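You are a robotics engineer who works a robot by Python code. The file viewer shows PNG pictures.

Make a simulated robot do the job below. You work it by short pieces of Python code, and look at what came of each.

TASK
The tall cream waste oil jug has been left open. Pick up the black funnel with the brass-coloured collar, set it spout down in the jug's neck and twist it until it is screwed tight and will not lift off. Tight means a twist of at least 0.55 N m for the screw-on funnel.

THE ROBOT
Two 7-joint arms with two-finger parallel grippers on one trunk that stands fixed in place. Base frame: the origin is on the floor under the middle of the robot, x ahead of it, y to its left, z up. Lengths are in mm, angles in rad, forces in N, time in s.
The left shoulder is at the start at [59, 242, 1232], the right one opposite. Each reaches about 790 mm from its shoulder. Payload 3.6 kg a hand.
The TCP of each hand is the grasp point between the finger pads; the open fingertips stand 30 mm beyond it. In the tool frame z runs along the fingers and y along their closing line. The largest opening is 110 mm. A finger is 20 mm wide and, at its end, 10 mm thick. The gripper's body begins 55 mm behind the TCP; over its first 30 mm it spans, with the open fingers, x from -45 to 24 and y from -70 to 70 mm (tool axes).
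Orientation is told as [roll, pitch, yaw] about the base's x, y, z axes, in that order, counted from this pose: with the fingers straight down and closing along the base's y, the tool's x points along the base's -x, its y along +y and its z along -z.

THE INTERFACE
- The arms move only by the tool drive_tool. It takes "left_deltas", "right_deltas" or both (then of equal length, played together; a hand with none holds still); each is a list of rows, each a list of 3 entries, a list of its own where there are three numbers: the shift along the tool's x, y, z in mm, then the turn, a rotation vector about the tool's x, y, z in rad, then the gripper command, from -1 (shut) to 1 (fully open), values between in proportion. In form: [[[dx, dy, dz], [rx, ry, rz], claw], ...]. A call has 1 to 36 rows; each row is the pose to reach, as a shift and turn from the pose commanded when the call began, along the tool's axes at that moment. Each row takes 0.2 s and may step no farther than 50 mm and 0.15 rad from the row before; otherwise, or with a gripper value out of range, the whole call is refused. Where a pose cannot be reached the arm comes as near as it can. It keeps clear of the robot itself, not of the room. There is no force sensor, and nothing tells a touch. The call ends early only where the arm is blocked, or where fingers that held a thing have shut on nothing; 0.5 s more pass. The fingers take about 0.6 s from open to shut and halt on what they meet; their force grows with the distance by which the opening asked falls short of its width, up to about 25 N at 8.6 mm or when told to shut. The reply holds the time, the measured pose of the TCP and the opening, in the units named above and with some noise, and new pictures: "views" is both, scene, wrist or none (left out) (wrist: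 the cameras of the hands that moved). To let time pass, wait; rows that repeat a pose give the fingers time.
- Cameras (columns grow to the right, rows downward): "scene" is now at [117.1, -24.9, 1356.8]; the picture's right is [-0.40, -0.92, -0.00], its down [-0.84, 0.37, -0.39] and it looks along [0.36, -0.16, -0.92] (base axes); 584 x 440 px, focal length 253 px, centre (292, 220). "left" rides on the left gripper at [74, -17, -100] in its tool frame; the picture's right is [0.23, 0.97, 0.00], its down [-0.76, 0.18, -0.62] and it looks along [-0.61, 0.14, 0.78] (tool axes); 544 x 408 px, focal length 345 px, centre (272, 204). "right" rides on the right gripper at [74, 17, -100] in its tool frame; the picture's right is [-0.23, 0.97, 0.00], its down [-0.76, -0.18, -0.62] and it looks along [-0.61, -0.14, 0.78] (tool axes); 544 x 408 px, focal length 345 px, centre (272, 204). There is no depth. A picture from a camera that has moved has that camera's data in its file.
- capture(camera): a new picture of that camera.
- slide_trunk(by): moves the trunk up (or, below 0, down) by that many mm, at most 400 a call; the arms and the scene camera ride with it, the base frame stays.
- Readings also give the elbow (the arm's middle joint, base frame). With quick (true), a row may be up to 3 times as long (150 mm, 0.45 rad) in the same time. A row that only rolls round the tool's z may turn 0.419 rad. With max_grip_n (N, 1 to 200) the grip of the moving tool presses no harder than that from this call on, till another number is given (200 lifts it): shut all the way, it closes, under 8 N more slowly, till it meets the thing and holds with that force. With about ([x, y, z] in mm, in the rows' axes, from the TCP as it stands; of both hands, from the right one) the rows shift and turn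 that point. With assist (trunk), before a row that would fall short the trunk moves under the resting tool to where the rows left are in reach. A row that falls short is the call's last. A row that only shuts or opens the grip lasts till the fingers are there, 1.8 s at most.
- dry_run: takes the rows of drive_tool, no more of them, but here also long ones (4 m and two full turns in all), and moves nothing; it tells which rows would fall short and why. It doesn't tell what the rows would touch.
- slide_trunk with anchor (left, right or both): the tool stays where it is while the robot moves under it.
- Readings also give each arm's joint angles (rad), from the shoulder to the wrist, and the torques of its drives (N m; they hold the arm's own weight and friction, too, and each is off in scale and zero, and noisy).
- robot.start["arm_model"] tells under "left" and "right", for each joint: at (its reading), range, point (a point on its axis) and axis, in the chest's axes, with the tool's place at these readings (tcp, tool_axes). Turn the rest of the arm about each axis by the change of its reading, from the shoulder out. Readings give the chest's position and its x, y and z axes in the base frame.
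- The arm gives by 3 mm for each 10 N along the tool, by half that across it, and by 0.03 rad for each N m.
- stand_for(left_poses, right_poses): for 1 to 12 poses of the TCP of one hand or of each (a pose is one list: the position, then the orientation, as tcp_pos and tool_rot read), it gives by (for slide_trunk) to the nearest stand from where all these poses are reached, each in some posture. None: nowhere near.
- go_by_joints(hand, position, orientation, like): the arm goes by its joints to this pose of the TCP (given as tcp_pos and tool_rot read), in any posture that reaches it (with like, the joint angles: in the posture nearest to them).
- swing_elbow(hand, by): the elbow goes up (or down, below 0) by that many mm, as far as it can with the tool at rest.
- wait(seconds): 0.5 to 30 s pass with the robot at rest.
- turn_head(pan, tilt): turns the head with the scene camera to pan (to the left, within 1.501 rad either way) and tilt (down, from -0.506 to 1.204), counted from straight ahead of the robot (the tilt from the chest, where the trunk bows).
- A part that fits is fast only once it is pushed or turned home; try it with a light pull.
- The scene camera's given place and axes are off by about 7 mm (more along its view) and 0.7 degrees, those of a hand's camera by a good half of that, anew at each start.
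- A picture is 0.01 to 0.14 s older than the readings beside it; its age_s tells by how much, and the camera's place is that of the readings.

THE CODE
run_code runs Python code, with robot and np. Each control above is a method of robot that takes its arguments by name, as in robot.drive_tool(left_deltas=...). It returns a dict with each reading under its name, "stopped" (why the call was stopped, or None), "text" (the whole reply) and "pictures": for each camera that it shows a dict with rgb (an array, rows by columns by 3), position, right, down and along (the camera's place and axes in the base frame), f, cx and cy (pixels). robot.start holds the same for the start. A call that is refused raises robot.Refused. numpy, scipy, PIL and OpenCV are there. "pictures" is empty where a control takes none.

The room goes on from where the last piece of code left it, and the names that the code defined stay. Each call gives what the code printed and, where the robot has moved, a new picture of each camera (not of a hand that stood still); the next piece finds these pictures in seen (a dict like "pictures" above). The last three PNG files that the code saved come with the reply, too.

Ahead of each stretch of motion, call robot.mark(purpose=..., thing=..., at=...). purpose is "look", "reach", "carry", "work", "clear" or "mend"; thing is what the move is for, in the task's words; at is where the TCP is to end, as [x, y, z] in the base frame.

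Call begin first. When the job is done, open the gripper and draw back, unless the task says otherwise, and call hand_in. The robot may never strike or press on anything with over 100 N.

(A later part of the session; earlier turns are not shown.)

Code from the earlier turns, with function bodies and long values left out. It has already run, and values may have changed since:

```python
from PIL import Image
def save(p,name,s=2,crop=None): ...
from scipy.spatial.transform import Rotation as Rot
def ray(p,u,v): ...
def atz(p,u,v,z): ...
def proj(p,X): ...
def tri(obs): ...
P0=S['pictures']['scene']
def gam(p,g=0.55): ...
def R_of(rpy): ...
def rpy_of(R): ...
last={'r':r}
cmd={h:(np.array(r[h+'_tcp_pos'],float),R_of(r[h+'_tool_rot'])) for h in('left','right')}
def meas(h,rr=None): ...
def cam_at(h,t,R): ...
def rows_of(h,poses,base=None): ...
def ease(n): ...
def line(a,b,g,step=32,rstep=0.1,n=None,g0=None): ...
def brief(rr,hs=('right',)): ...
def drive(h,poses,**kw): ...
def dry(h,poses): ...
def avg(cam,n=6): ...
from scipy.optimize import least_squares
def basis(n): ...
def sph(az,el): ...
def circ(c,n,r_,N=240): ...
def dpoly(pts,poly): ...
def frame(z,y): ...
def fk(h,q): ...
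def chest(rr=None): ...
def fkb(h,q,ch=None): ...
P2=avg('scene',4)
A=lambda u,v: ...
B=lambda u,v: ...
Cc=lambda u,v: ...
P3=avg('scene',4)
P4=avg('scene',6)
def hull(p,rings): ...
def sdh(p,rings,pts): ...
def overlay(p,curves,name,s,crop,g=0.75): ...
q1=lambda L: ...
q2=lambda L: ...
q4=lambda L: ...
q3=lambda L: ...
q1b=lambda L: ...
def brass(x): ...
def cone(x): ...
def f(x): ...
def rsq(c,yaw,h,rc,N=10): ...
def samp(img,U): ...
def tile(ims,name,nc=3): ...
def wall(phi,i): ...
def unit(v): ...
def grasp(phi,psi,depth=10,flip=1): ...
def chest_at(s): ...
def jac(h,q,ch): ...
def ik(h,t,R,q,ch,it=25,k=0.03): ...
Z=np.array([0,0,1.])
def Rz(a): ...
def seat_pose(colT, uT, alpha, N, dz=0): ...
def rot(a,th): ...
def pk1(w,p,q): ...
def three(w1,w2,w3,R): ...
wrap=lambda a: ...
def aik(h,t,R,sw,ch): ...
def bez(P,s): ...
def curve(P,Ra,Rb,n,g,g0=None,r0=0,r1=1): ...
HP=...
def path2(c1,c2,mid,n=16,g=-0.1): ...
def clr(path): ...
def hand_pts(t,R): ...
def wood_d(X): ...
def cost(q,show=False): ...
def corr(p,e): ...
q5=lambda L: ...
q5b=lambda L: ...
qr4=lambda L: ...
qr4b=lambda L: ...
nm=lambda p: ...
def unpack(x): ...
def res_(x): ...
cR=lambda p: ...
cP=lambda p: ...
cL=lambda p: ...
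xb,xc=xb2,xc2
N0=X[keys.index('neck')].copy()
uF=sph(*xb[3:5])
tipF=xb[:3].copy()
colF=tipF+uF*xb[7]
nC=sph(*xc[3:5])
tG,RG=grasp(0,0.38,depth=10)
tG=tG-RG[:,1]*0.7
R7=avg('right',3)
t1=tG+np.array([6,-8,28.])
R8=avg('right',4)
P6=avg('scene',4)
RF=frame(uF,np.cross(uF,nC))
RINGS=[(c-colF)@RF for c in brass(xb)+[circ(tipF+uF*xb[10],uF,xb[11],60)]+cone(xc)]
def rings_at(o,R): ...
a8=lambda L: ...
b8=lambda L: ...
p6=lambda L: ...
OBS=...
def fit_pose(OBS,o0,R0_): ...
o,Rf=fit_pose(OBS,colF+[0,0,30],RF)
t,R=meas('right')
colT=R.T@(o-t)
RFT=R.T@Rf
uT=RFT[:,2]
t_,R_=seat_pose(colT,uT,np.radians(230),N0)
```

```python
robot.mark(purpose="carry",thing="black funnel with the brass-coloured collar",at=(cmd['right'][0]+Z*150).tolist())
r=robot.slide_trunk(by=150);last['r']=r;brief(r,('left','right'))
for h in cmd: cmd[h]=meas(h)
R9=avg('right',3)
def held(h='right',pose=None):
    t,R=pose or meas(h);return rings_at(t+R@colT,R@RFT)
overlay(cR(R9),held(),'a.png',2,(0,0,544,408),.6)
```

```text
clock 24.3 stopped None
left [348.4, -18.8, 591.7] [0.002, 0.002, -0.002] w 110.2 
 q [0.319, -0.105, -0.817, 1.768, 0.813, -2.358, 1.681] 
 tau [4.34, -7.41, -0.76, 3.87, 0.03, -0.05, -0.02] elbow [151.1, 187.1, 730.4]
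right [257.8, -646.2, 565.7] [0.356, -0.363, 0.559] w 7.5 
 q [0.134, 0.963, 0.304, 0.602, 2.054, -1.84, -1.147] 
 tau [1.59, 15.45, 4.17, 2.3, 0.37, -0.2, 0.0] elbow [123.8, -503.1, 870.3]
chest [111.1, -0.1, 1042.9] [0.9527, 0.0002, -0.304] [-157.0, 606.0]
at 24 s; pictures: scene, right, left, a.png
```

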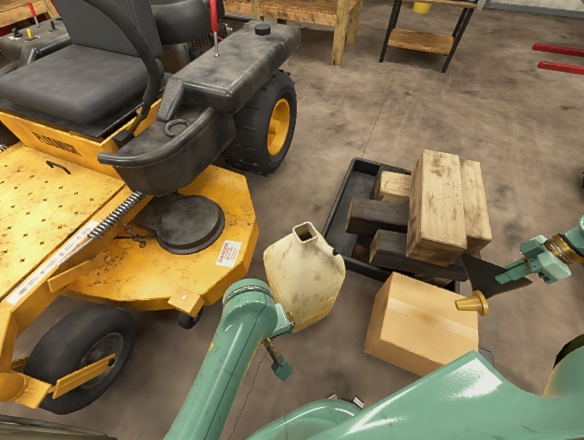

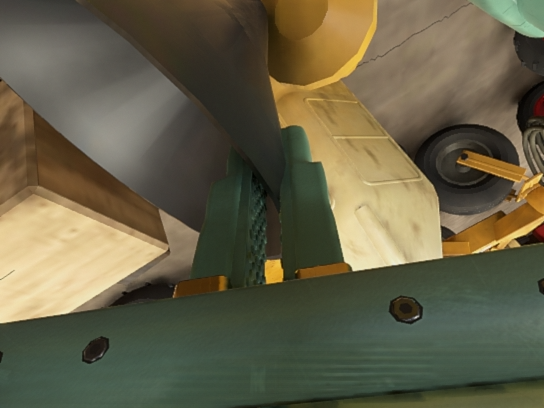

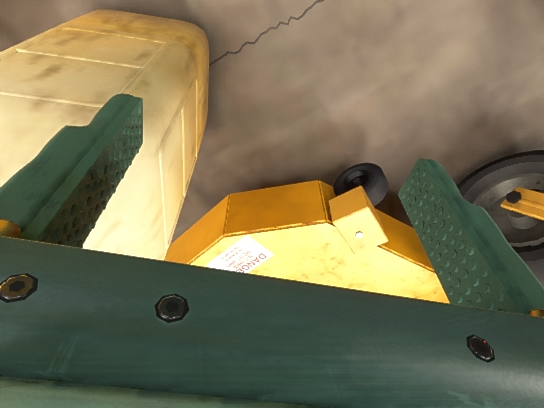

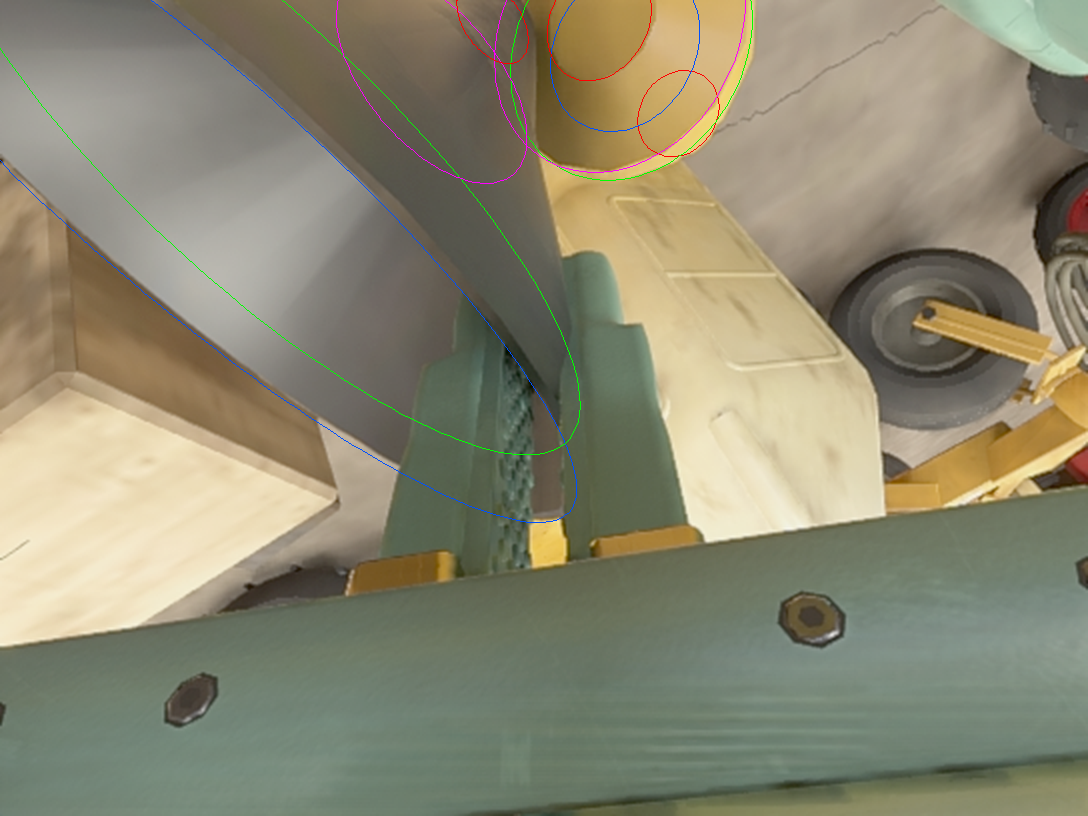

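```python
def carry_path(al,n=26,dz=80):
    t1,R1_=seat_pose(colT,uT,np.radians(al),N0,dz);t0,R0_=cmd['right']
    return curve([t0,t0+[10,60,130],t1+[-60,-90,25],t1],R0_,R1_,n,-1,None,0,0.97)
def twist(a0,a1,dz0=0,dz1=0,step=7,n=None,lin=False):
    n=n or int(np.ceil(abs(a1-a0)/step))
    return [(*seat_pose(colT,uT,np.radians(a0+(a1-a0)*s),N0,dz0+(dz1-dz0)*s),-1) for s in (np.arange(1,n+1)/n if lin else ease(n))]
for al in(215,230,240,250):
    pa=carry_path(al,14)
    print(al,Rot.from_matrix(cmd['right'][1].T@pa[-1][1]).as_rotvec(),[q.round(2).tolist() for sw in(0.8,1.3) for q in aik('right',*seat_pose(colT,uT,np.radians(al),N0),sw,chest()) if q[5]<0 and q[1]<1.57])
    tw=twist(al,al-190,step=10,lin=True)
    dry('right',pa+twist(al,al,n=1)+tw)
for sw in(.4,.7,1,1.3,1.6): print(sw,[(al,q.round(1).tolist()) for al in(180,140,110,80) for q in aik('right',*seat_pose(colT,uT,np.radians(al),N0),sw,chest()) if q[5]<0 and q[1]<1.57])
tLf=np.array([415,85,635.]);RLf=frame([0.40,-0.78,-0.48],[0.9,0.44,0])
print(rpy_of(RLf),proj(cam_at('left',tLf,RLf),[N0,N0+Z*100,N0-Z*150]),cam_at('left',tLf,RLf)['position'])
for sw in(0,.3,.6): print([(q.round(2).tolist(),fkb('left',q)[2][3].round()) for q in aik('left',tLf,RLf,sw,chest()) if q[5]<0])
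dry('left',line(cmd['left'],(tLf,RLf),1,n=26))
print('fender',tri([(cP(P4),60,131),(cP(P2),308,99),(cP(P0),116,117)]))
```

```text
215 [ 0.551  0.205 -2.86 ] [[0.1, 0.62, -0.09, 2.12, 1.26, -1.29, -2.74], [0.27, 1.02, -0.49, 2.12, 1.12, -0.86, -2.52]]
right hand would fall short: row 22, 23, 24, 25, 26, 27, 28, 29, 30, 31, 32, 33, 34 (row 22: the arm would meet the robot's body; short by 6.0 mm and 0.087 rad; the last pose is in reach with the trunk moved by -100.0 mm; with assist the robot looks for a place from which the rows are in reach)
230 [ 0.462  0.023 -3.099] [[0.2, 0.63, -0.03, 1.96, 1.59, -1.47, -3.06], [0.34, 1.02, -0.44, 1.96, 1.61, -0.97, -3.07]]
right hand would fall short: row 15, 21, 24, 25, 26, 27, 28, 29, 30, 31, 32, 33, 34 (row 15: joint 7 at its end (1 is at the shoulder); short by 8.0 mm and 0.0 rad; the last pose is in reach with the trunk moved by -100.0 mm; with assist the robot looks for a place from which the rows are in reach)
240 [-0.359  0.104  2.984] [[0.31, 0.65, -0.05, 1.83, 1.77, -1.62, 3.07], [0.46, 1.02, -0.49, 1.83, 1.86, -1.11, 2.96]]
right hand would fall short: row 21, 22, 23, 24, 25, 26, 27, 28, 29, 30, 31, 32, 33, 34 (row 21: joint 1, 2 at its end (1 is at the shoulder); short by 8.0 mm and 0.087 rad; the last pose is in reach with the trunk moved by -100.0 mm; with assist the robot looks for a place from which the rows are in reach)
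250 [-0.26   0.22   2.845] [[0.43, 0.66, -0.11, 1.68, 1.92, -1.77, 2.95], [0.62, 1.0, -0.59, 1.68, 2.05, -1.28, 2.77]]
right hand would fall short: row 26, 27, 28, 29, 30, 31, 32, 33, 34 (row 26: the arm would meet the other arm; short by 15.0 mm and 0.175 rad; the last pose is in reach with the trunk moved by -100.0 mm; with assist the robot looks for a place from which the rows are in reach)
0.4 [(180, [0.1, 0.4, -0.4, 2.3, 0.4, -1.4, -1.9]), (140, [0.5, 0.2, -0.8, 2.0, 0.4, -2.2, -0.6]), (110, [0.8, 0.0, -0.8, 1.5, 0.7, -2.7, 0.1]), (80, [1.1, -0.2, -0.7, 0.9, 0.9, -2.8, 0.6])]
0.7 [(180, [0.2, 0.6, -0.6, 2.3, 0.4, -1.4, -1.6]), (140, [0.7, 0.4, -1.1, 2.0, 0.7, -2.3, -0.3]), (110, [0.9, 0.1, -1.1, 1.5, 1.2, -2.8, 0.5]), (80, [1.2, -0.1, -1.0, 0.9, 1.3, -2.8, 0.8])]
1 [(180, [0.5, 0.8, -0.9, 2.3, 0.4, -1.4, -1.3]), (140, [1.0, 0.5, -1.4, 2.0, 0.9, -2.4, 0.0]), (110, [1.1, 0.2, -1.3, 1.5, 1.4, -2.8, 0.7]), (80, [1.3, -0.0, -1.2, 0.9, 1.6, -2.7, 0.9])]
1.3 [(180, [0.8, 0.9, -1.3, 2.3, 0.4, -1.4, -1.0]), (140, [1.3, 0.5, -1.7, 2.0, 1.1, -2.3, 0.2]), (110, [1.3, 0.2, -1.6, 1.5, 1.6, -2.6, 0.7]), (80, [1.4, 0.0, -1.5, 0.9, 1.7, -2.5, 0.9])]
1.6 [(180, [1.3, 0.9, -1.8, 2.3, 0.4, -1.4, -0.7]), (140, [1.5, 0.4, -2.0, 2.0, 1.2, -2.1, 0.4]), (110, [1.5, 0.2, -1.9, 1.5, 1.6, -2.3, 0.7]), (80, [1.5, -0.0, -1.8, 0.9, 1.9, -2.3, 0.8])]
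[ 0.017 -1.07  -1.116] [[238.673 128.376]
 [225.005 205.651]
 [261.185   1.093]] [343.995 186.656 617.86 ]
[([-0.04, 0.01, -0.04, 2.0, 1.37, -1.38, -0.86], array([ 50., 245., 734.]))]
[([-0.01, 0.25, -0.22, 2.0, 1.35, -1.1, -0.79], array([ 62., 314., 740.]))]
[([0.07, 0.49, -0.43, 2.0, 1.3, -0.83, -0.7], array([ 89., 377., 757.]))]
every row is in reach
fender (array([1054.284,  293.241,  623.06 ]), [[-0.1, -0.2], [0.2, -0.9], [0.7, 1.1]])
at 24 s; pictures: scene
```

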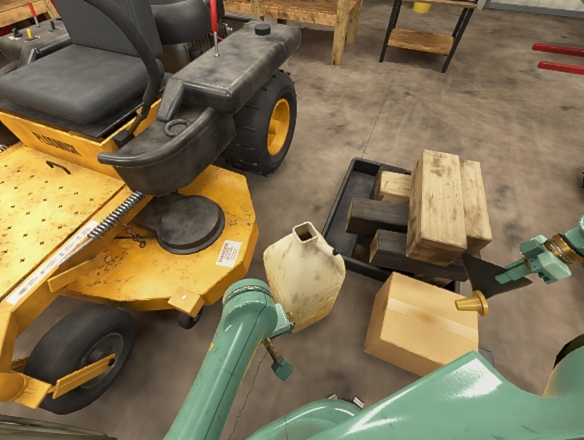

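```python
def dry2(pr,pl):
    pl=list(pl)+[pl[-1]]*(len(pr)-len(pl))
    rr=robot.dry_run(right_deltas=rows_of('right',pr),left_deltas=rows_of('left',pl));print(rr['text']);return rr
for al in(205,215,222):
    pa=carry_path(al,12);dry2(pa+twist(al,al,n=1)+twist(al,al-161,step=7,lin=True),line(cmd['left'],(tLf,RLf),1,n=12))
pa=carry_path(220,28)
for t,R,g in pa[::2]+pa[-1:]:
    F=np.vstack(held(pose=(t,R)));H=t+HP@R.T
    print(t.round(),'wood',round(wood_d(F)),'low',F[:,2].min().round(),'minx',F[:,0].min().round(),'neck',np.linalg.norm(F-N0,axis=1).min().round(),'vent',np.linalg.norm(F-[487,-284,553],axis=1).min().round(),'wrist',(t-190*R[:,2]).round())
st=[(np.linalg.norm(b[0]-a[0]),np.linalg.norm(Rot.from_matrix(a[1].T@b[1]).as_rotvec())) for a,b in zip(pa[:-1],pa[1:])];print(np.max(st,0))
```

```text
right hand would fall short: row 24, 34, 35, 36 (row 24: the arm would meet the robot's body; short by 10.0 mm and 0.122 rad; the last pose is in reach with the trunk moved by -50.0 mm; with assist the robot looks for a place from which the rows are in reach)
right hand would fall short: row 24, 36 (row 24: the arm would meet the robot's body; short by 11.0 mm and 0.122 rad; the last pose is in reach with the trunk moved by -100.0 mm; with assist the robot looks for a place from which the rows are in reach)
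right hand would fall short: row 24 (row 24: the arm would meet the robot's body; short by 5.0 mm and 0.052 rad; the last pose is in reach with the trunk moved by -100.0 mm; with assist the robot looks for a place from which the rows are in reach)
[ 259. -642.  573.] wood 33 low 447.0 minx 196.0 neck 461.0 vent 355.0 wrist [ 239. -730.  741.]
[ 262. -632.  591.] wood 37 low 461.0 minx 200.0 neck 440.0 vent 342.0 wrist [ 240. -715.  761.]
[ 268. -615.  613.] wood 61 low 477.0 minx 210.0 neck 410.0 vent 314.0 wrist [ 242. -694.  784.]
[ 278. -591.  637.] wood 96 low 495.0 minx 227.0 neck 372.0 vent 280.0 wrist [ 246. -665.  809.]
[ 292. -559.  662.] wood 137 low 513.0 minx 251.0 neck 326.0 vent 241.0 wrist [ 253. -630.  834.]
[ 311. -522.  686.] wood 173 low 533.0 minx 282.0 neck 275.0 vent 201.0 wrist [ 264. -589.  857.]
[ 333. -479.  708.] wood 188 low 552.0 minx 320.0 neck 224.0 vent 169.0 wrist [ 277. -546.  877.]
[ 357. -434.  727.] wood 215 low 570.0 minx 338.0 neck 182.0 vent 152.0 wrist [ 292. -502.  892.]
[ 382. -390.  741.] wood 254 low 587.0 minx 355.0 neck 155.0 vent 104.0 wrist [ 309. -462.  901.]
[ 405. -349.  751.] wood 300 low 602.0 minx 371.0 neck 130.0 vent 68.0 wrist [ 327. -426.  906.]
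[ 426. -314.  757.] wood 342 low 614.0 minx 385.0 neck 92.0 vent 63.0 wrist [ 345. -398.  907.]
[ 443. -286.  758.] wood 376 low 623.0 minx 397.0 neck 54.0 vent 76.0 wrist [ 361. -375.  904.]
[ 457. -265.  758.] wood 403 low 629.0 minx 406.0 neck 31.0 vent 95.0 wrist [ 374. -360.  900.]
[ 466. -250.  755.] wood 417 low 631.0 minx 413.0 neck 29.0 vent 111.0 wrist [ 385. -348.  896.]
[ 470. -244.  754.] wood 419 low 630.0 minx 417.0 neck 30.0 vent 114.0 wrist [ 388. -343.  895.]
[27.207  0.141]
at 24 s; pictures: scene
```

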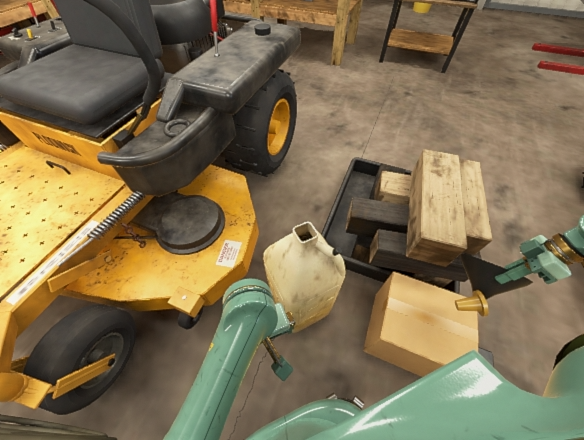

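```python
def drive2(pr,pl,**kw):
    n=max(len(pr),len(pl));pl=list(pl)+[pl[-1]]*(n-len(pl));pr=list(pr)+[pr[-1]]*(n-len(pr))
    rr=robot.drive_tool(right_deltas=rows_of('right',pr),left_deltas=rows_of('left',pl),**kw);last['r']=rr
    if rr['stopped'] is None: cmd['right']=pr[-1][:2];cmd['left']=pl[-1][:2]
    else:
        print(rr['text'])
        for h in cmd: cmd[h]=meas(h,rr)
    brief(rr,('left','right'));return rr
AL=220
t1,R1_=seat_pose(colT,uT,np.radians(AL),N0,76);t0,R0_=cmd['right']
pa=curve([t0,t0+[0,60,140],t1+[-60,-90,35],t1],R0_,R1_,30,-1,None,0.03,0.98)
pl=line(cmd['left'],(tLf,RLf),1,n=18)
d_=dry2(pa,pl)
if 'every row' in d_['text']:
    robot.mark(purpose="carry",thing="black funnel with the brass-coloured collar",at=seat_pose(colT,uT,np.radians(AL),N0)[0].tolist())
    r=drive2(pa,pl)
    R10=avg('right',4);P7=avg('scene',6);L4=avg('left',6)
    NK_=[rsq(N0,0.075,24,6),rsq(N0,0.075,29,10)]
    overlay(cR(R10),held()+NK_,'a.png',2,(0,0,544,408),.7);overlay(cP(P7),held()[:5]+NK_,'b.png',8,(240,170,380,300),.8);overlay(cL(L4),held()+NK_,'c.png',4,(130,60,430,310),.8)
```

```text
every row is in reach
clock 30.8 stopped None
left [414.4, 86.8, 637.3] [0.018, -1.071, -1.111] w 110.2 
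 q [0.67, 0.906, -1.283, 2.004, 0.419, -0.225, 0.319] 
 tau [7.04, 4.98, 3.12, 2.96, -0.05, 0.61, -0.04] elbow [211.0, 469.2, 843.1]
right [467.4, -244.3, 751.9] [-0.403, 0.639, -2.887] w 7.5 
 q [0.208, 0.522, 0.101, 2.251, 1.55, -1.754, -2.618] 
 tau [6.15, 4.84, 3.84, 5.41, 0.28, 0.79, -0.04] elbow [128.9, -402.5, 767.1]
chest [110.9, 0.1, 1042.5] [0.9526, 0.0001, -0.3042] [-157.0, 606.0]
at 31 s; pictures: scene, right, left, a.png, b.png, c.png
```

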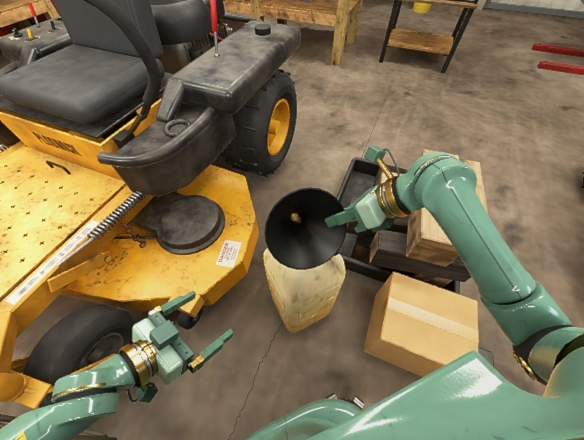

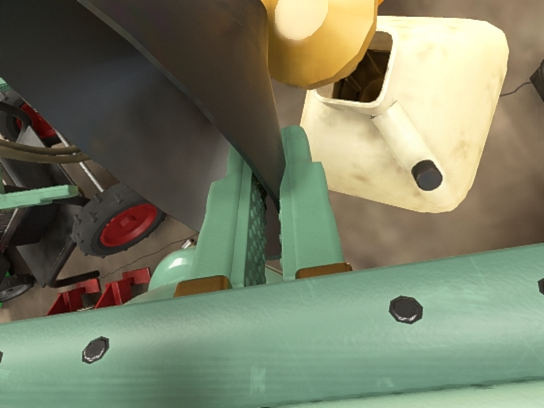

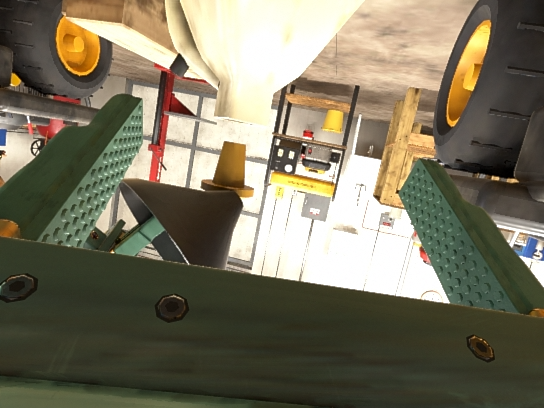

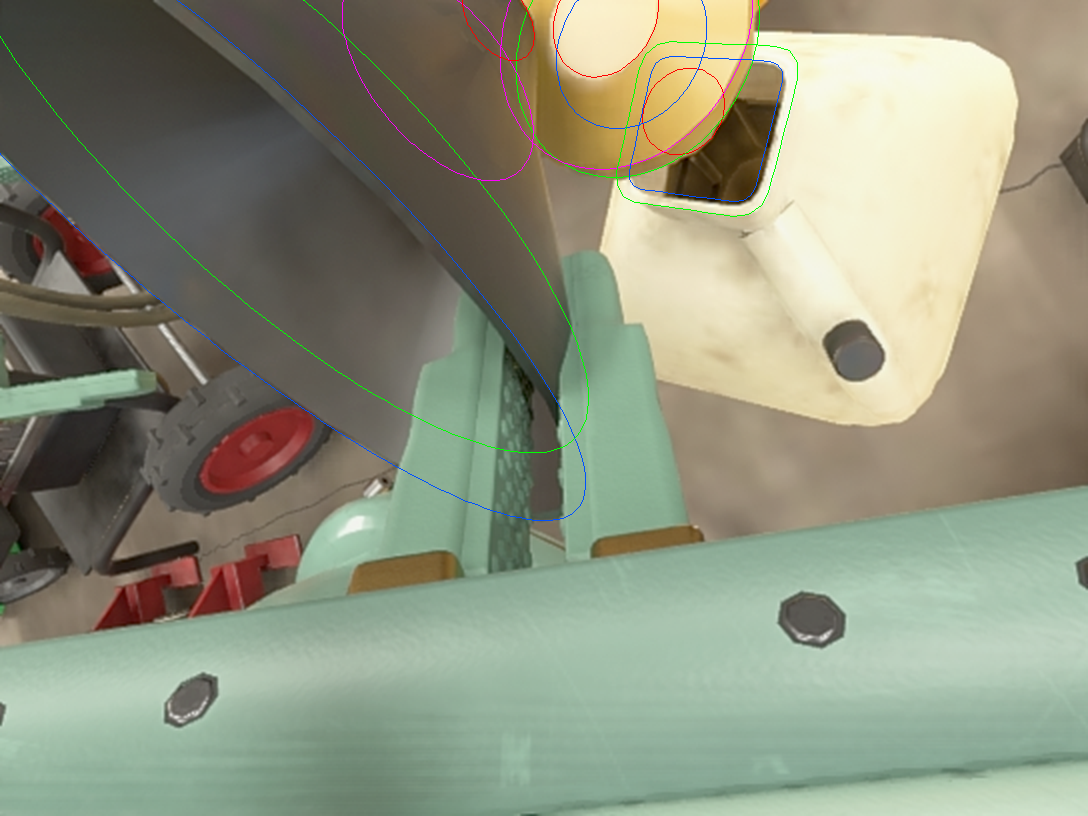

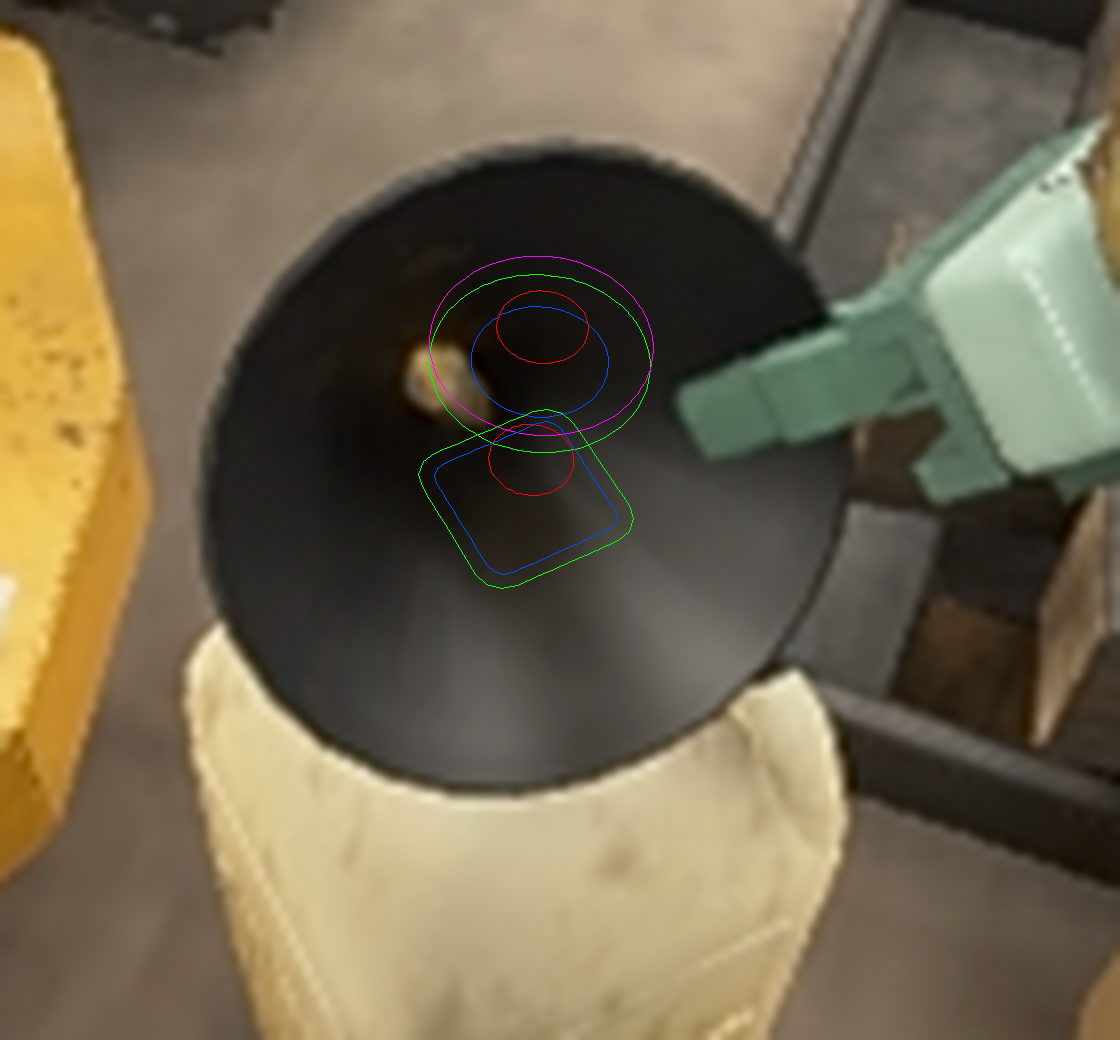

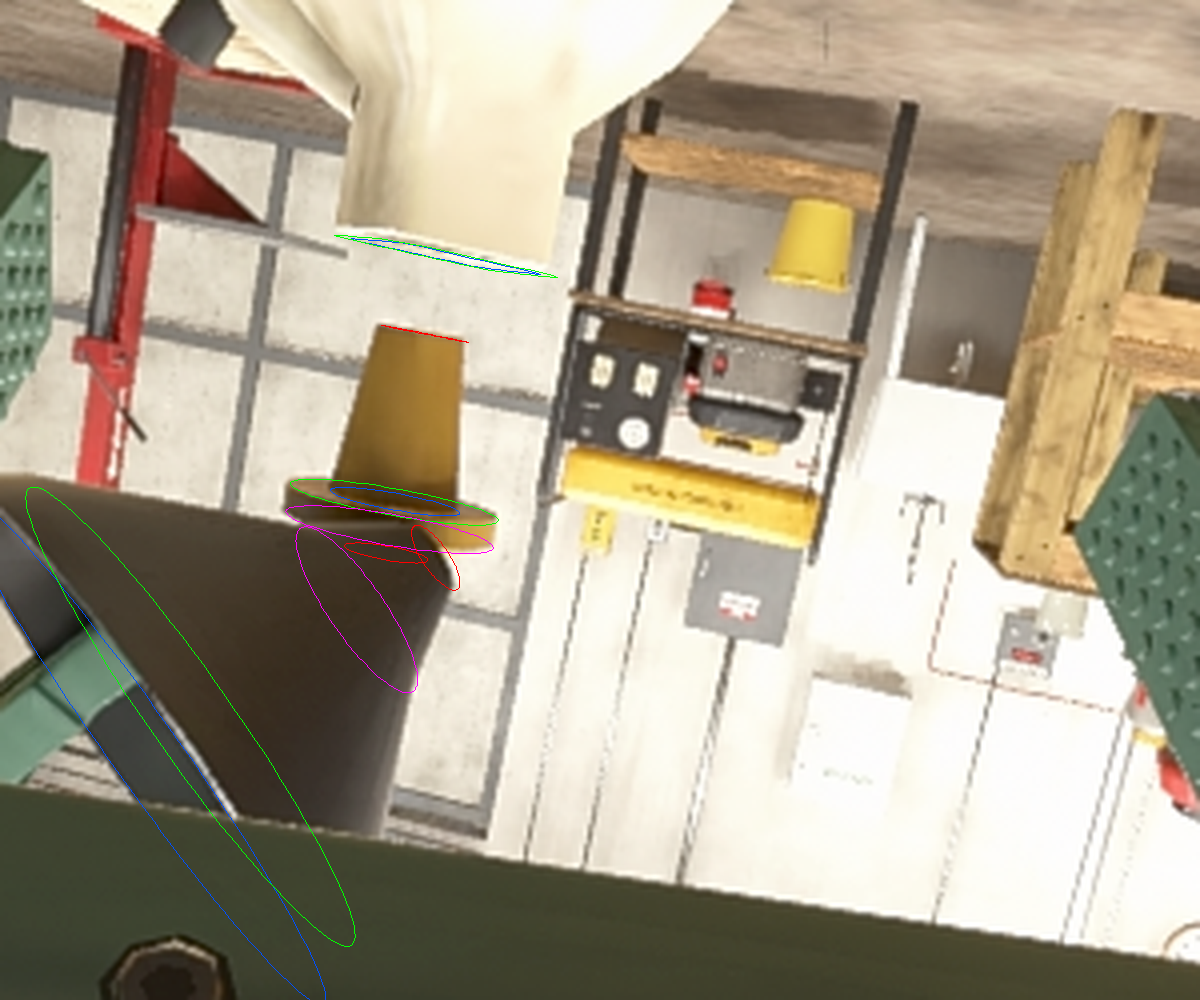

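```python
def plane(p,a,b):
    o,d1=ray(p,*a);_,d2=ray(p,*b);n=unit(np.cross(d1,d2));return o,n
def on_plane(pl_,p,u,v):
    o,d=ray(p,u,v);return o+d*((pl_[0]-o)@pl_[1])/(d@pl_[1])
save(gam(P3,0.7),'a.png',4,(0,20,250,330))
print('hook2 end',tri([(cP(P2),*B(510,398)[1:]),(cP(P3),101,173),(cP(P0),*A(222,678)[1:])]))
print('hook1 end',tri([(cP(P2),*B(560,357)[1:]),(cP(P3),112,164),(cP(P0),*A(255,590)[1:])]))
pl_=plane(cP(P2),B(430,570)[1:],B(600,1000)[1:])
for uv in[(0,108),(40,165),(80,215),(120,263),(152,303)]: print(uv,on_plane(pl_,cP(P3),*uv).round())
print(fkb('left',last['r']['left_joint angles'])[2].round())
save(gam(P7,0.7),'b.png',5,(0,280,250,440))
save(gam(R10,0.7),'c.png',4,(0,60,220,330))
```

```text
hook2 end (array([395.751, 541.437, 709.482]), [[0.1, 0.3], [0.2, -0.5], [-0.2, 0.3]])
hook1 end (array([422.431, 536.561, 706.063]), [[0.5, -0.2], [-0.2, 1.1], [-1.1, -0.2]])
(0, 108) [338. 452. 947.]
(40, 165) [312. 450. 870.]
(80, 215) [286. 467. 750.]
(120, 263) [247. 505. 534.]
(152, 303) [178. 556. 200.]
[[ 130.  174. 1037.]
 [ 130.  242. 1037.]
 [ 150.  316.  983.]
 [ 213.  470.  839.]
 [ 261.  404.  788.]
 [ 338.  234.  728.]
 [ 360.  192.  701.]]
at 31 s; pictures: a.png, b.png, c.png
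```

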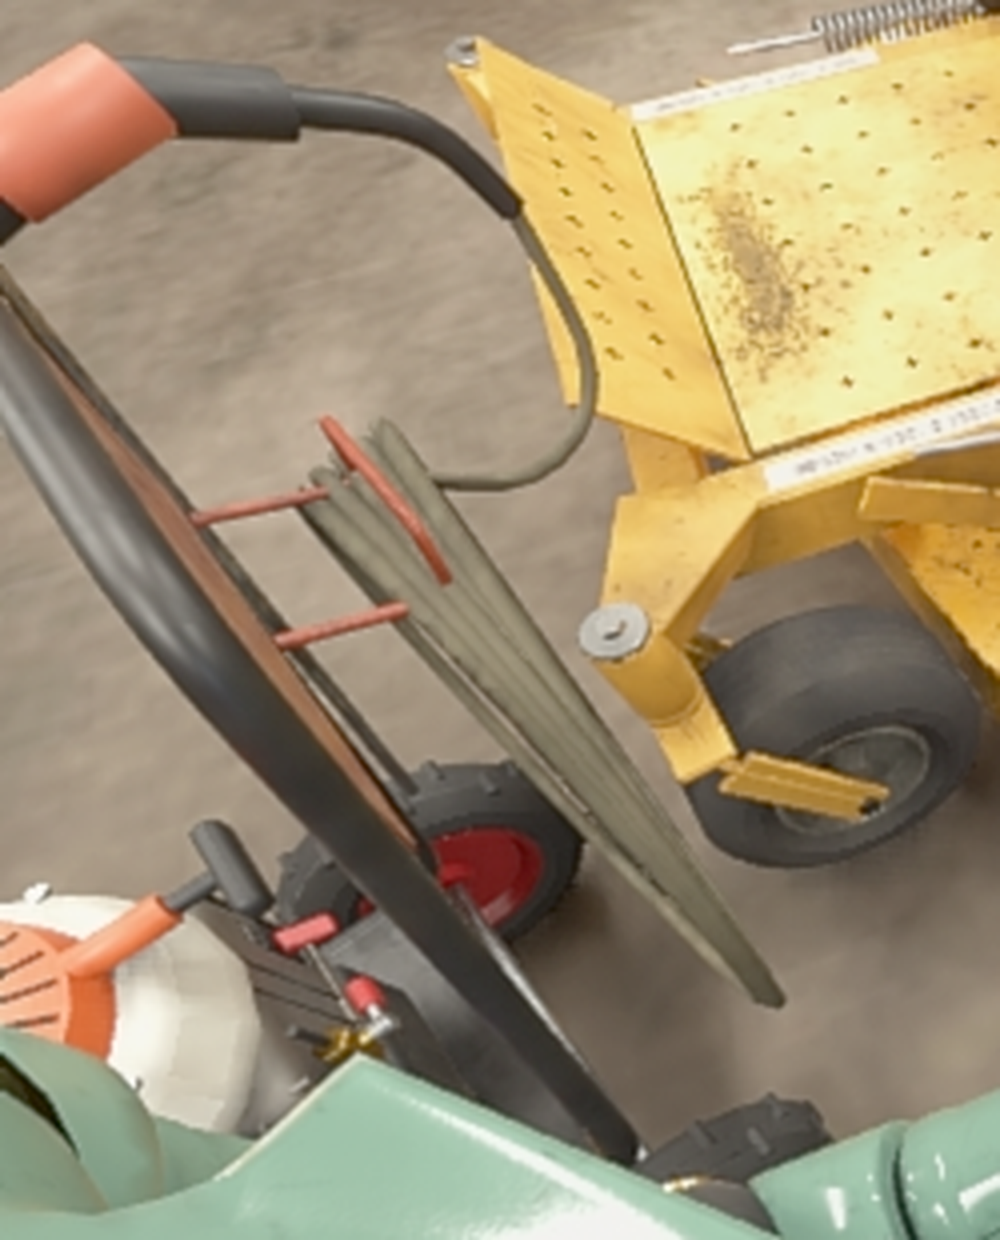

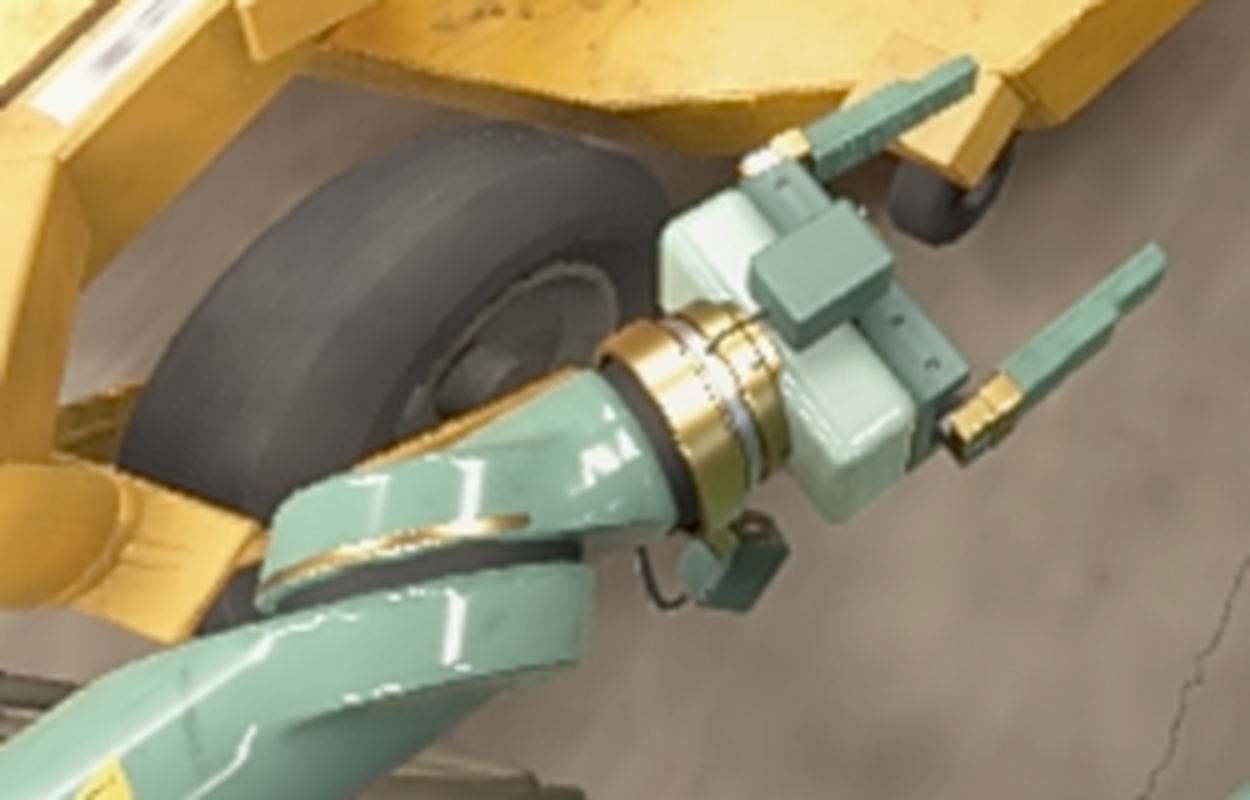

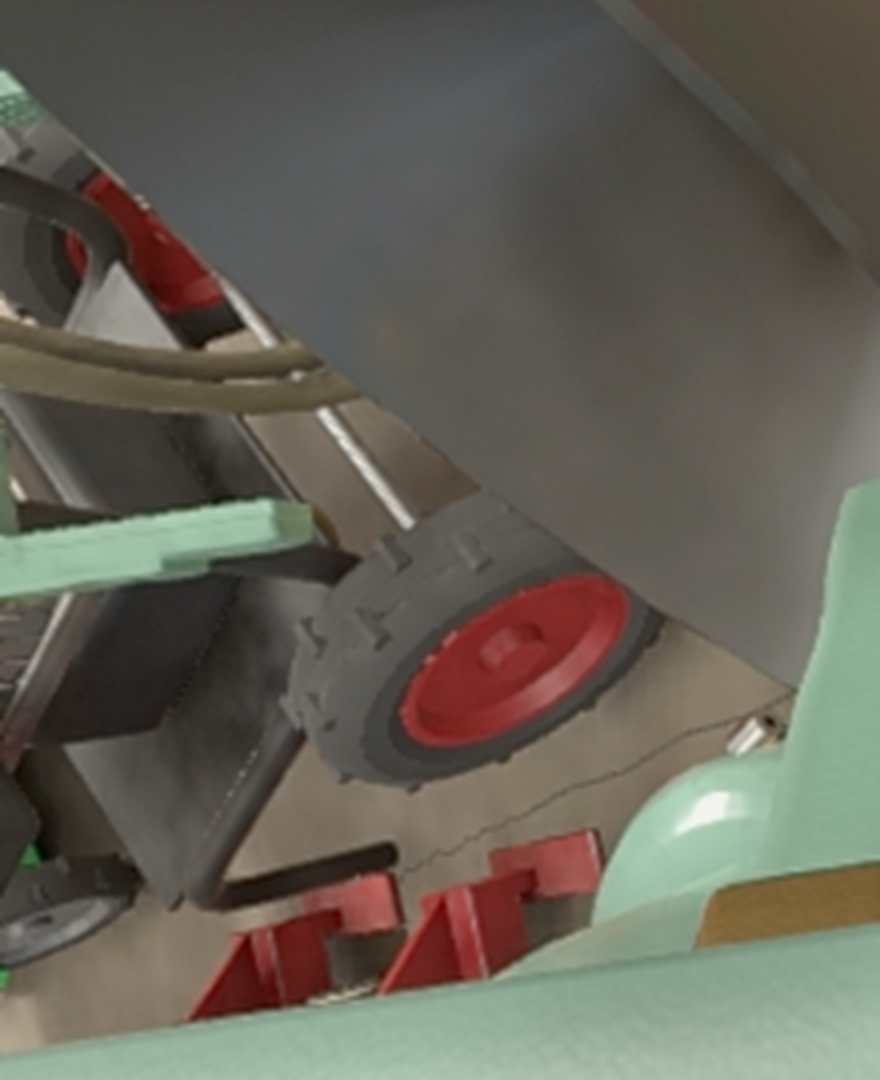

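```python
robot.mark(purpose="clear",thing="pressure washer's handle",at=cmd['left'][0].tolist())
r=robot.swing_elbow(hand='left',by=-85);last['r']=r;brief(r,('left','right'))
cmd['left']=meas('left')
R11=avg('right',4);P8=avg('scene',6);L5=avg('left',6)
print(robot.capture(camera='right')['text'])
tile([Image.fromarray(gam(p,.7)).crop((0,380,130,440)).resize((780,360),Image.LANCZOS) for p in(P7,P8)],'a.png',1)
overlay(cR(R11),held()[:5]+NK_,'b.png',8,(255,0,415,125),1);overlay(cL(L5),held()[:5]+NK_,'c.png',9,(180,85,300,210),1)
```

```text
clock 32.5 stopped None
left [414.5, 86.6, 637.1] [0.015, -1.074, -1.113] w 110.2 
 q [0.077, 0.499, -0.433, 1.997, 1.311, -0.82, -0.7] 
 tau [3.79, 2.11, 0.93, 3.86, 0.41, 0.59, 0.0] elbow [89.0, 380.2, 758.0]
right [468.1, -243.2, 750.4] [-0.403, 0.639, -2.887] w 7.5 
 q [0.209, 0.52, 0.099, 2.248, 1.548, -1.754, -2.618] 
 tau [6.23, 5.2, 4.02, 5.54, 0.43, 0.66, -0.03] elbow [131.1, -396.6, 768.1]
chest [111.2, 0.4, 1043.0] [0.9527, 0.0, -0.304] [-157.0, 606.0]
taken
at 32 s; pictures: scene, a.png, b.png, c.png
```

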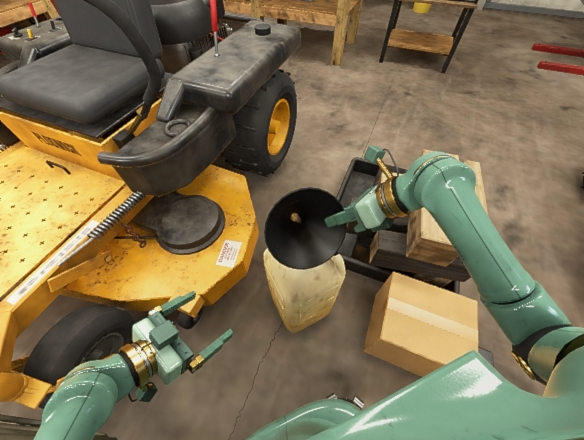

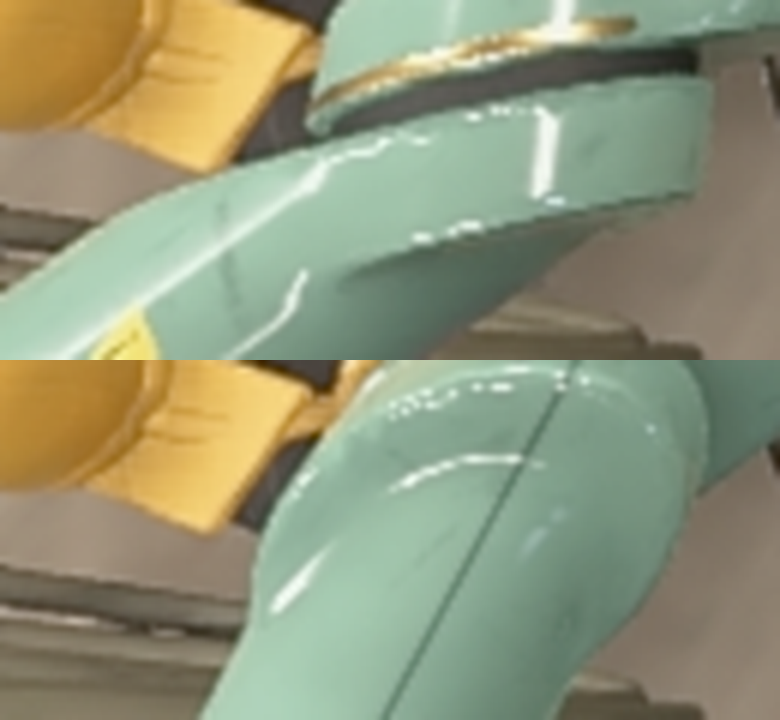

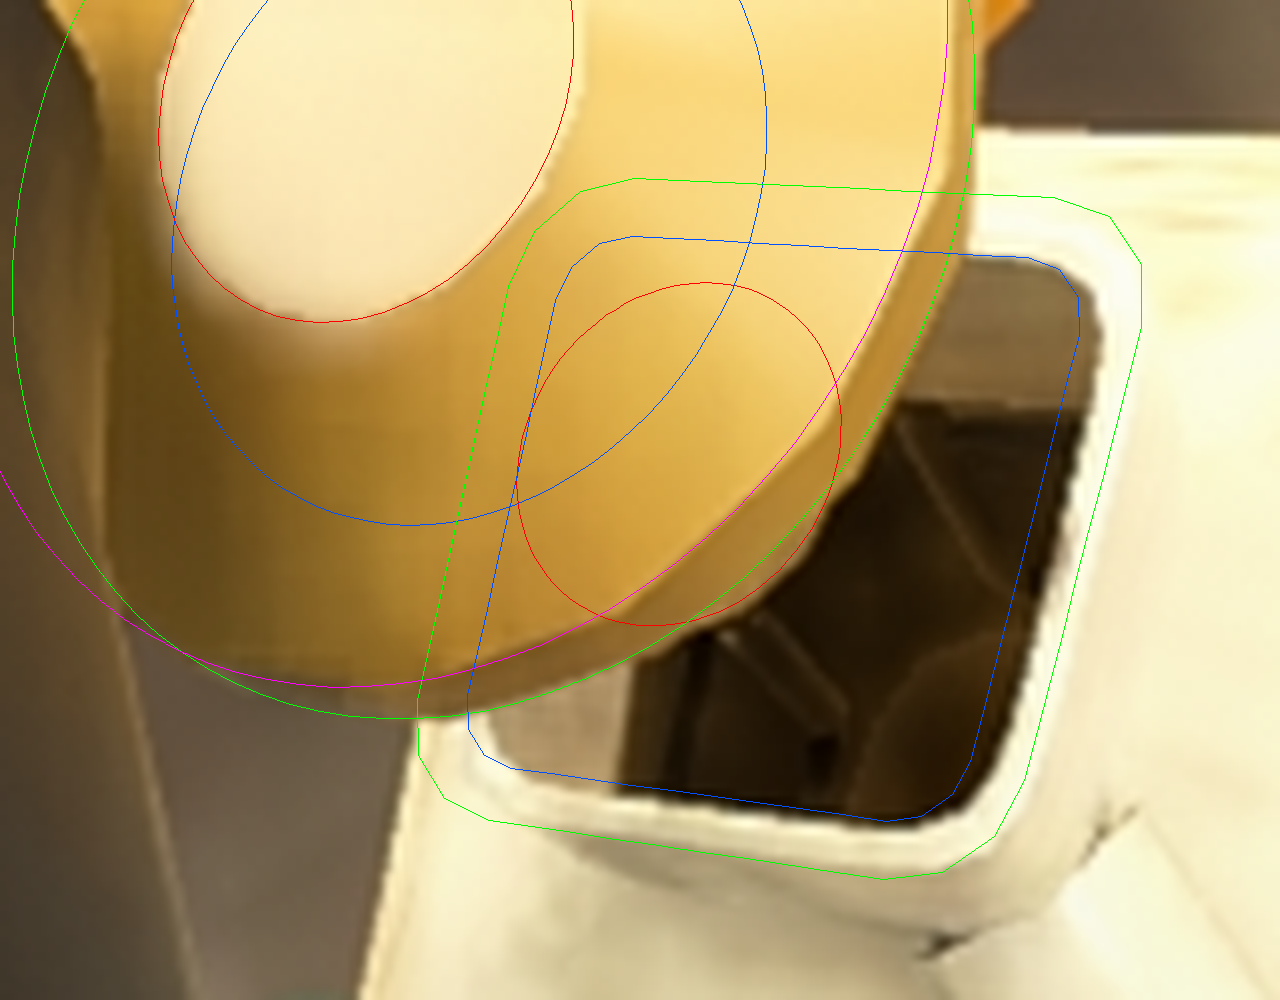

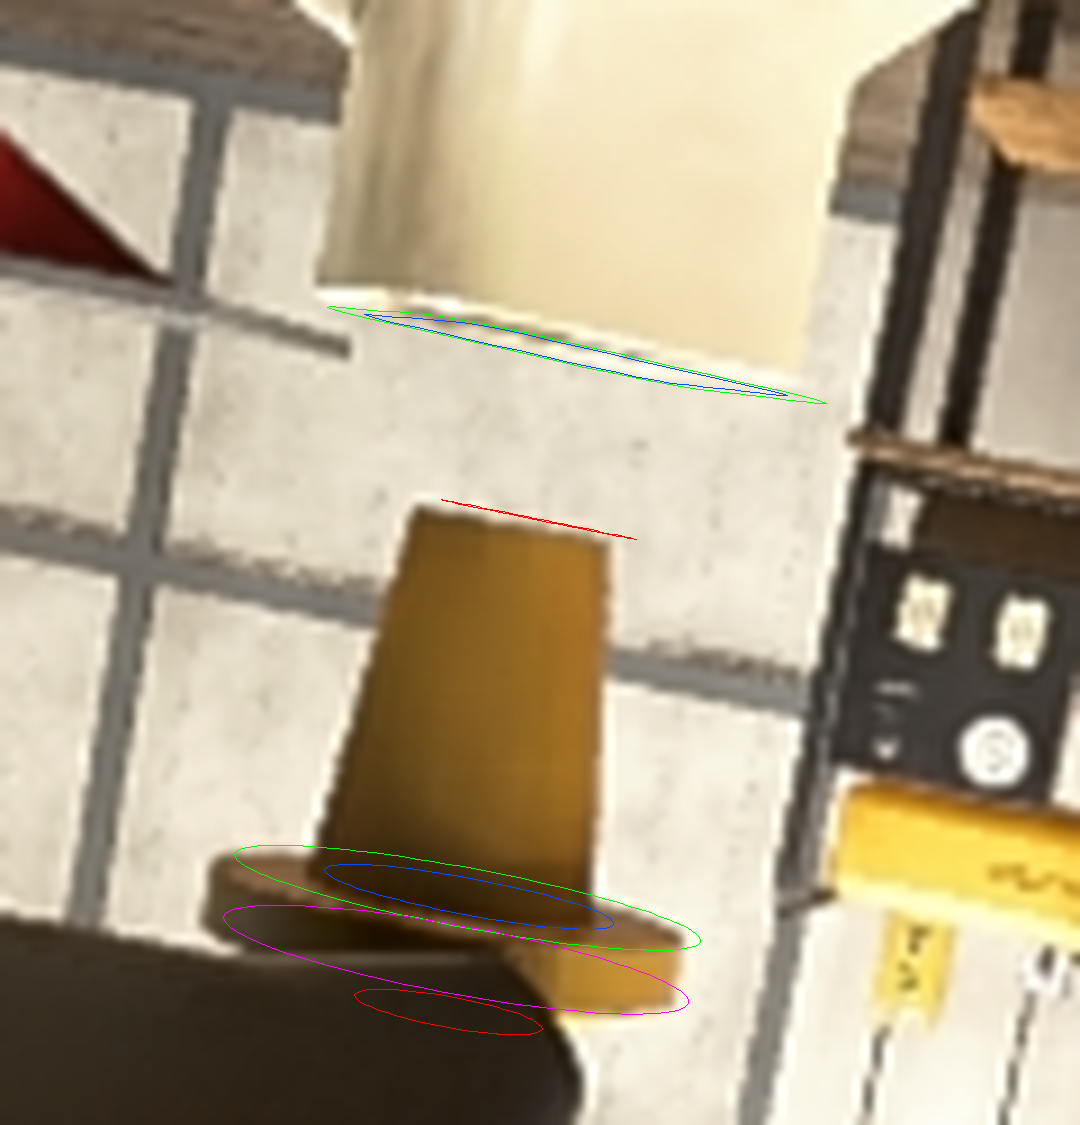

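```python
N0[2]=600.3
NK_=[rsq(N0,0.075,24,7),rsq(N0,0.075,29,11)]
print(robot.capture(camera='right').keys())
for sw in(.6,1,1.2,1.4,1.6): print(sw,[(q.round(2).tolist(),fkb('right',q)[2][3].round()) for q in aik('right',*cmd['right'],sw,chest()) if q[5]<0 and q[1]<1.57])
robot.mark(purpose="carry",thing="black funnel with the brass-coloured collar",at=seat_pose(colT,uT,np.radians(AL),N0)[0].tolist())
r=robot.swing_elbow(hand='right',by=130);last['r']=r;brief(r)
cmd['right']=meas('right')
dry('right',twist(AL,AL,76,0,n=4)+twist(AL,AL-160,step=5,lin=True))
```

```text
dict_keys(['stopped', 'text', 'taken', 'pictures'])
0.6 [([0.21, 0.52, 0.11, 2.24, 1.55, -1.76, -2.62], array([ 133., -398.,  766.]))]
1 [([0.21, 0.86, -0.09, 2.24, 1.49, -1.34, -2.6], array([ 138., -476.,  831.]))]
1.2 [([0.26, 1.03, -0.23, 2.24, 1.45, -1.14, -2.57], array([ 150., -506.,  871.]))]
1.4 [([0.39, 1.2, -0.45, 2.24, 1.4, -0.94, -2.54], array([ 166., -527.,  915.]))]
1.6 [([0.76, 1.34, -0.9, 2.24, 1.32, -0.74, -2.48], array([ 187., -539.,  960.]))]
clock 33.8 stopped None
right [467.8, -243.5, 750.6] [-0.403, 0.639, -2.887] w 7.5 
 q [0.314, 1.126, -0.337, 2.251, 1.412, -1.03, -2.548] 
 tau [6.1, 7.81, 7.01, 3.71, 0.13, 0.78, -0.1] elbow [154.4, -521.1, 895.2]
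chest [109.1, -0.5, 1043.4] [0.9525, 0.0, -0.3046] [-157.0, 606.0]
right hand would fall short: row 36 (row 36: the arm is stretched; short by 5.0 mm and 0.052 rad; the last pose is in reach with the trunk moved by -100.0 mm; with assist the robot looks for a place from which the rows are in reach)
at 34 s; pictures: scene
```

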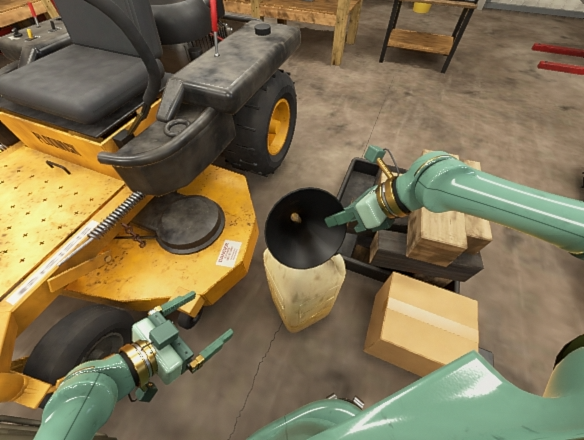

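```python
LOG=[]
def state(rr=None):
    rr=rr or last['r'];t,R=meas('right',rr);c=t+R@colT;u=R@uT;w=t-190*R[:,2]-N0
    e=Rot.from_matrix(R@cmd['right'][1].T).as_rotvec()
    print('alpha',round(np.degrees(np.arctan2(w[1],w[0]))%360,1),'collar-N',(c-N0).round(1),'u',u.round(3),'tcp err',(t-cmd['right'][0]).round(1),'rot err',e.round(3))
    LOG.append({k:v for k,v in rr.items() if k not in('pictures','text')})
def look():
    global Rn,Pn,Ln
    Rn=avg('right',3);Pn=avg('scene',4);Ln=avg('left',4)
    overlay(cR(Rn),held()+NK_,'a.png',2.4,(0,0,544,300),.75);overlay(cL(Ln),held()[2:5]+NK_,'b.png',7,(160,60,310,170),1)
    LOG[-1].update(R=Rn,P=Pn,L=Ln)
r=drive('right',line(cmd['right'],seat_pose(colT,uT,np.radians(AL),N0,6),-1,n=7));state();look()
```

```text
clock 35.8 stopped None
right [469.3, -245.3, 675.7] [-0.405, 0.639, -2.893] w 7.8 
 q [0.255, 1.004, -0.415, 2.082, 1.304, -0.908, -2.737] 
 tau [7.16, 6.72, 7.28, 6.36, 0.39, 1.1, -0.02] elbow [143.8, -498.6, 859.0]
chest [109.5, -0.8, 1043.3] [0.9523, 0.0, -0.3052] [-157.0, 606.0]
alpha 219.9 collar-N [-0.1 -1.3  5.3] u [-0.004 -0.     1.   ] tcp err [-0.5 -1.1 -1.1] rot err [ 0.    -0.004 -0.003]
at 36 s; pictures: scene, right, a.png, b.png
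```

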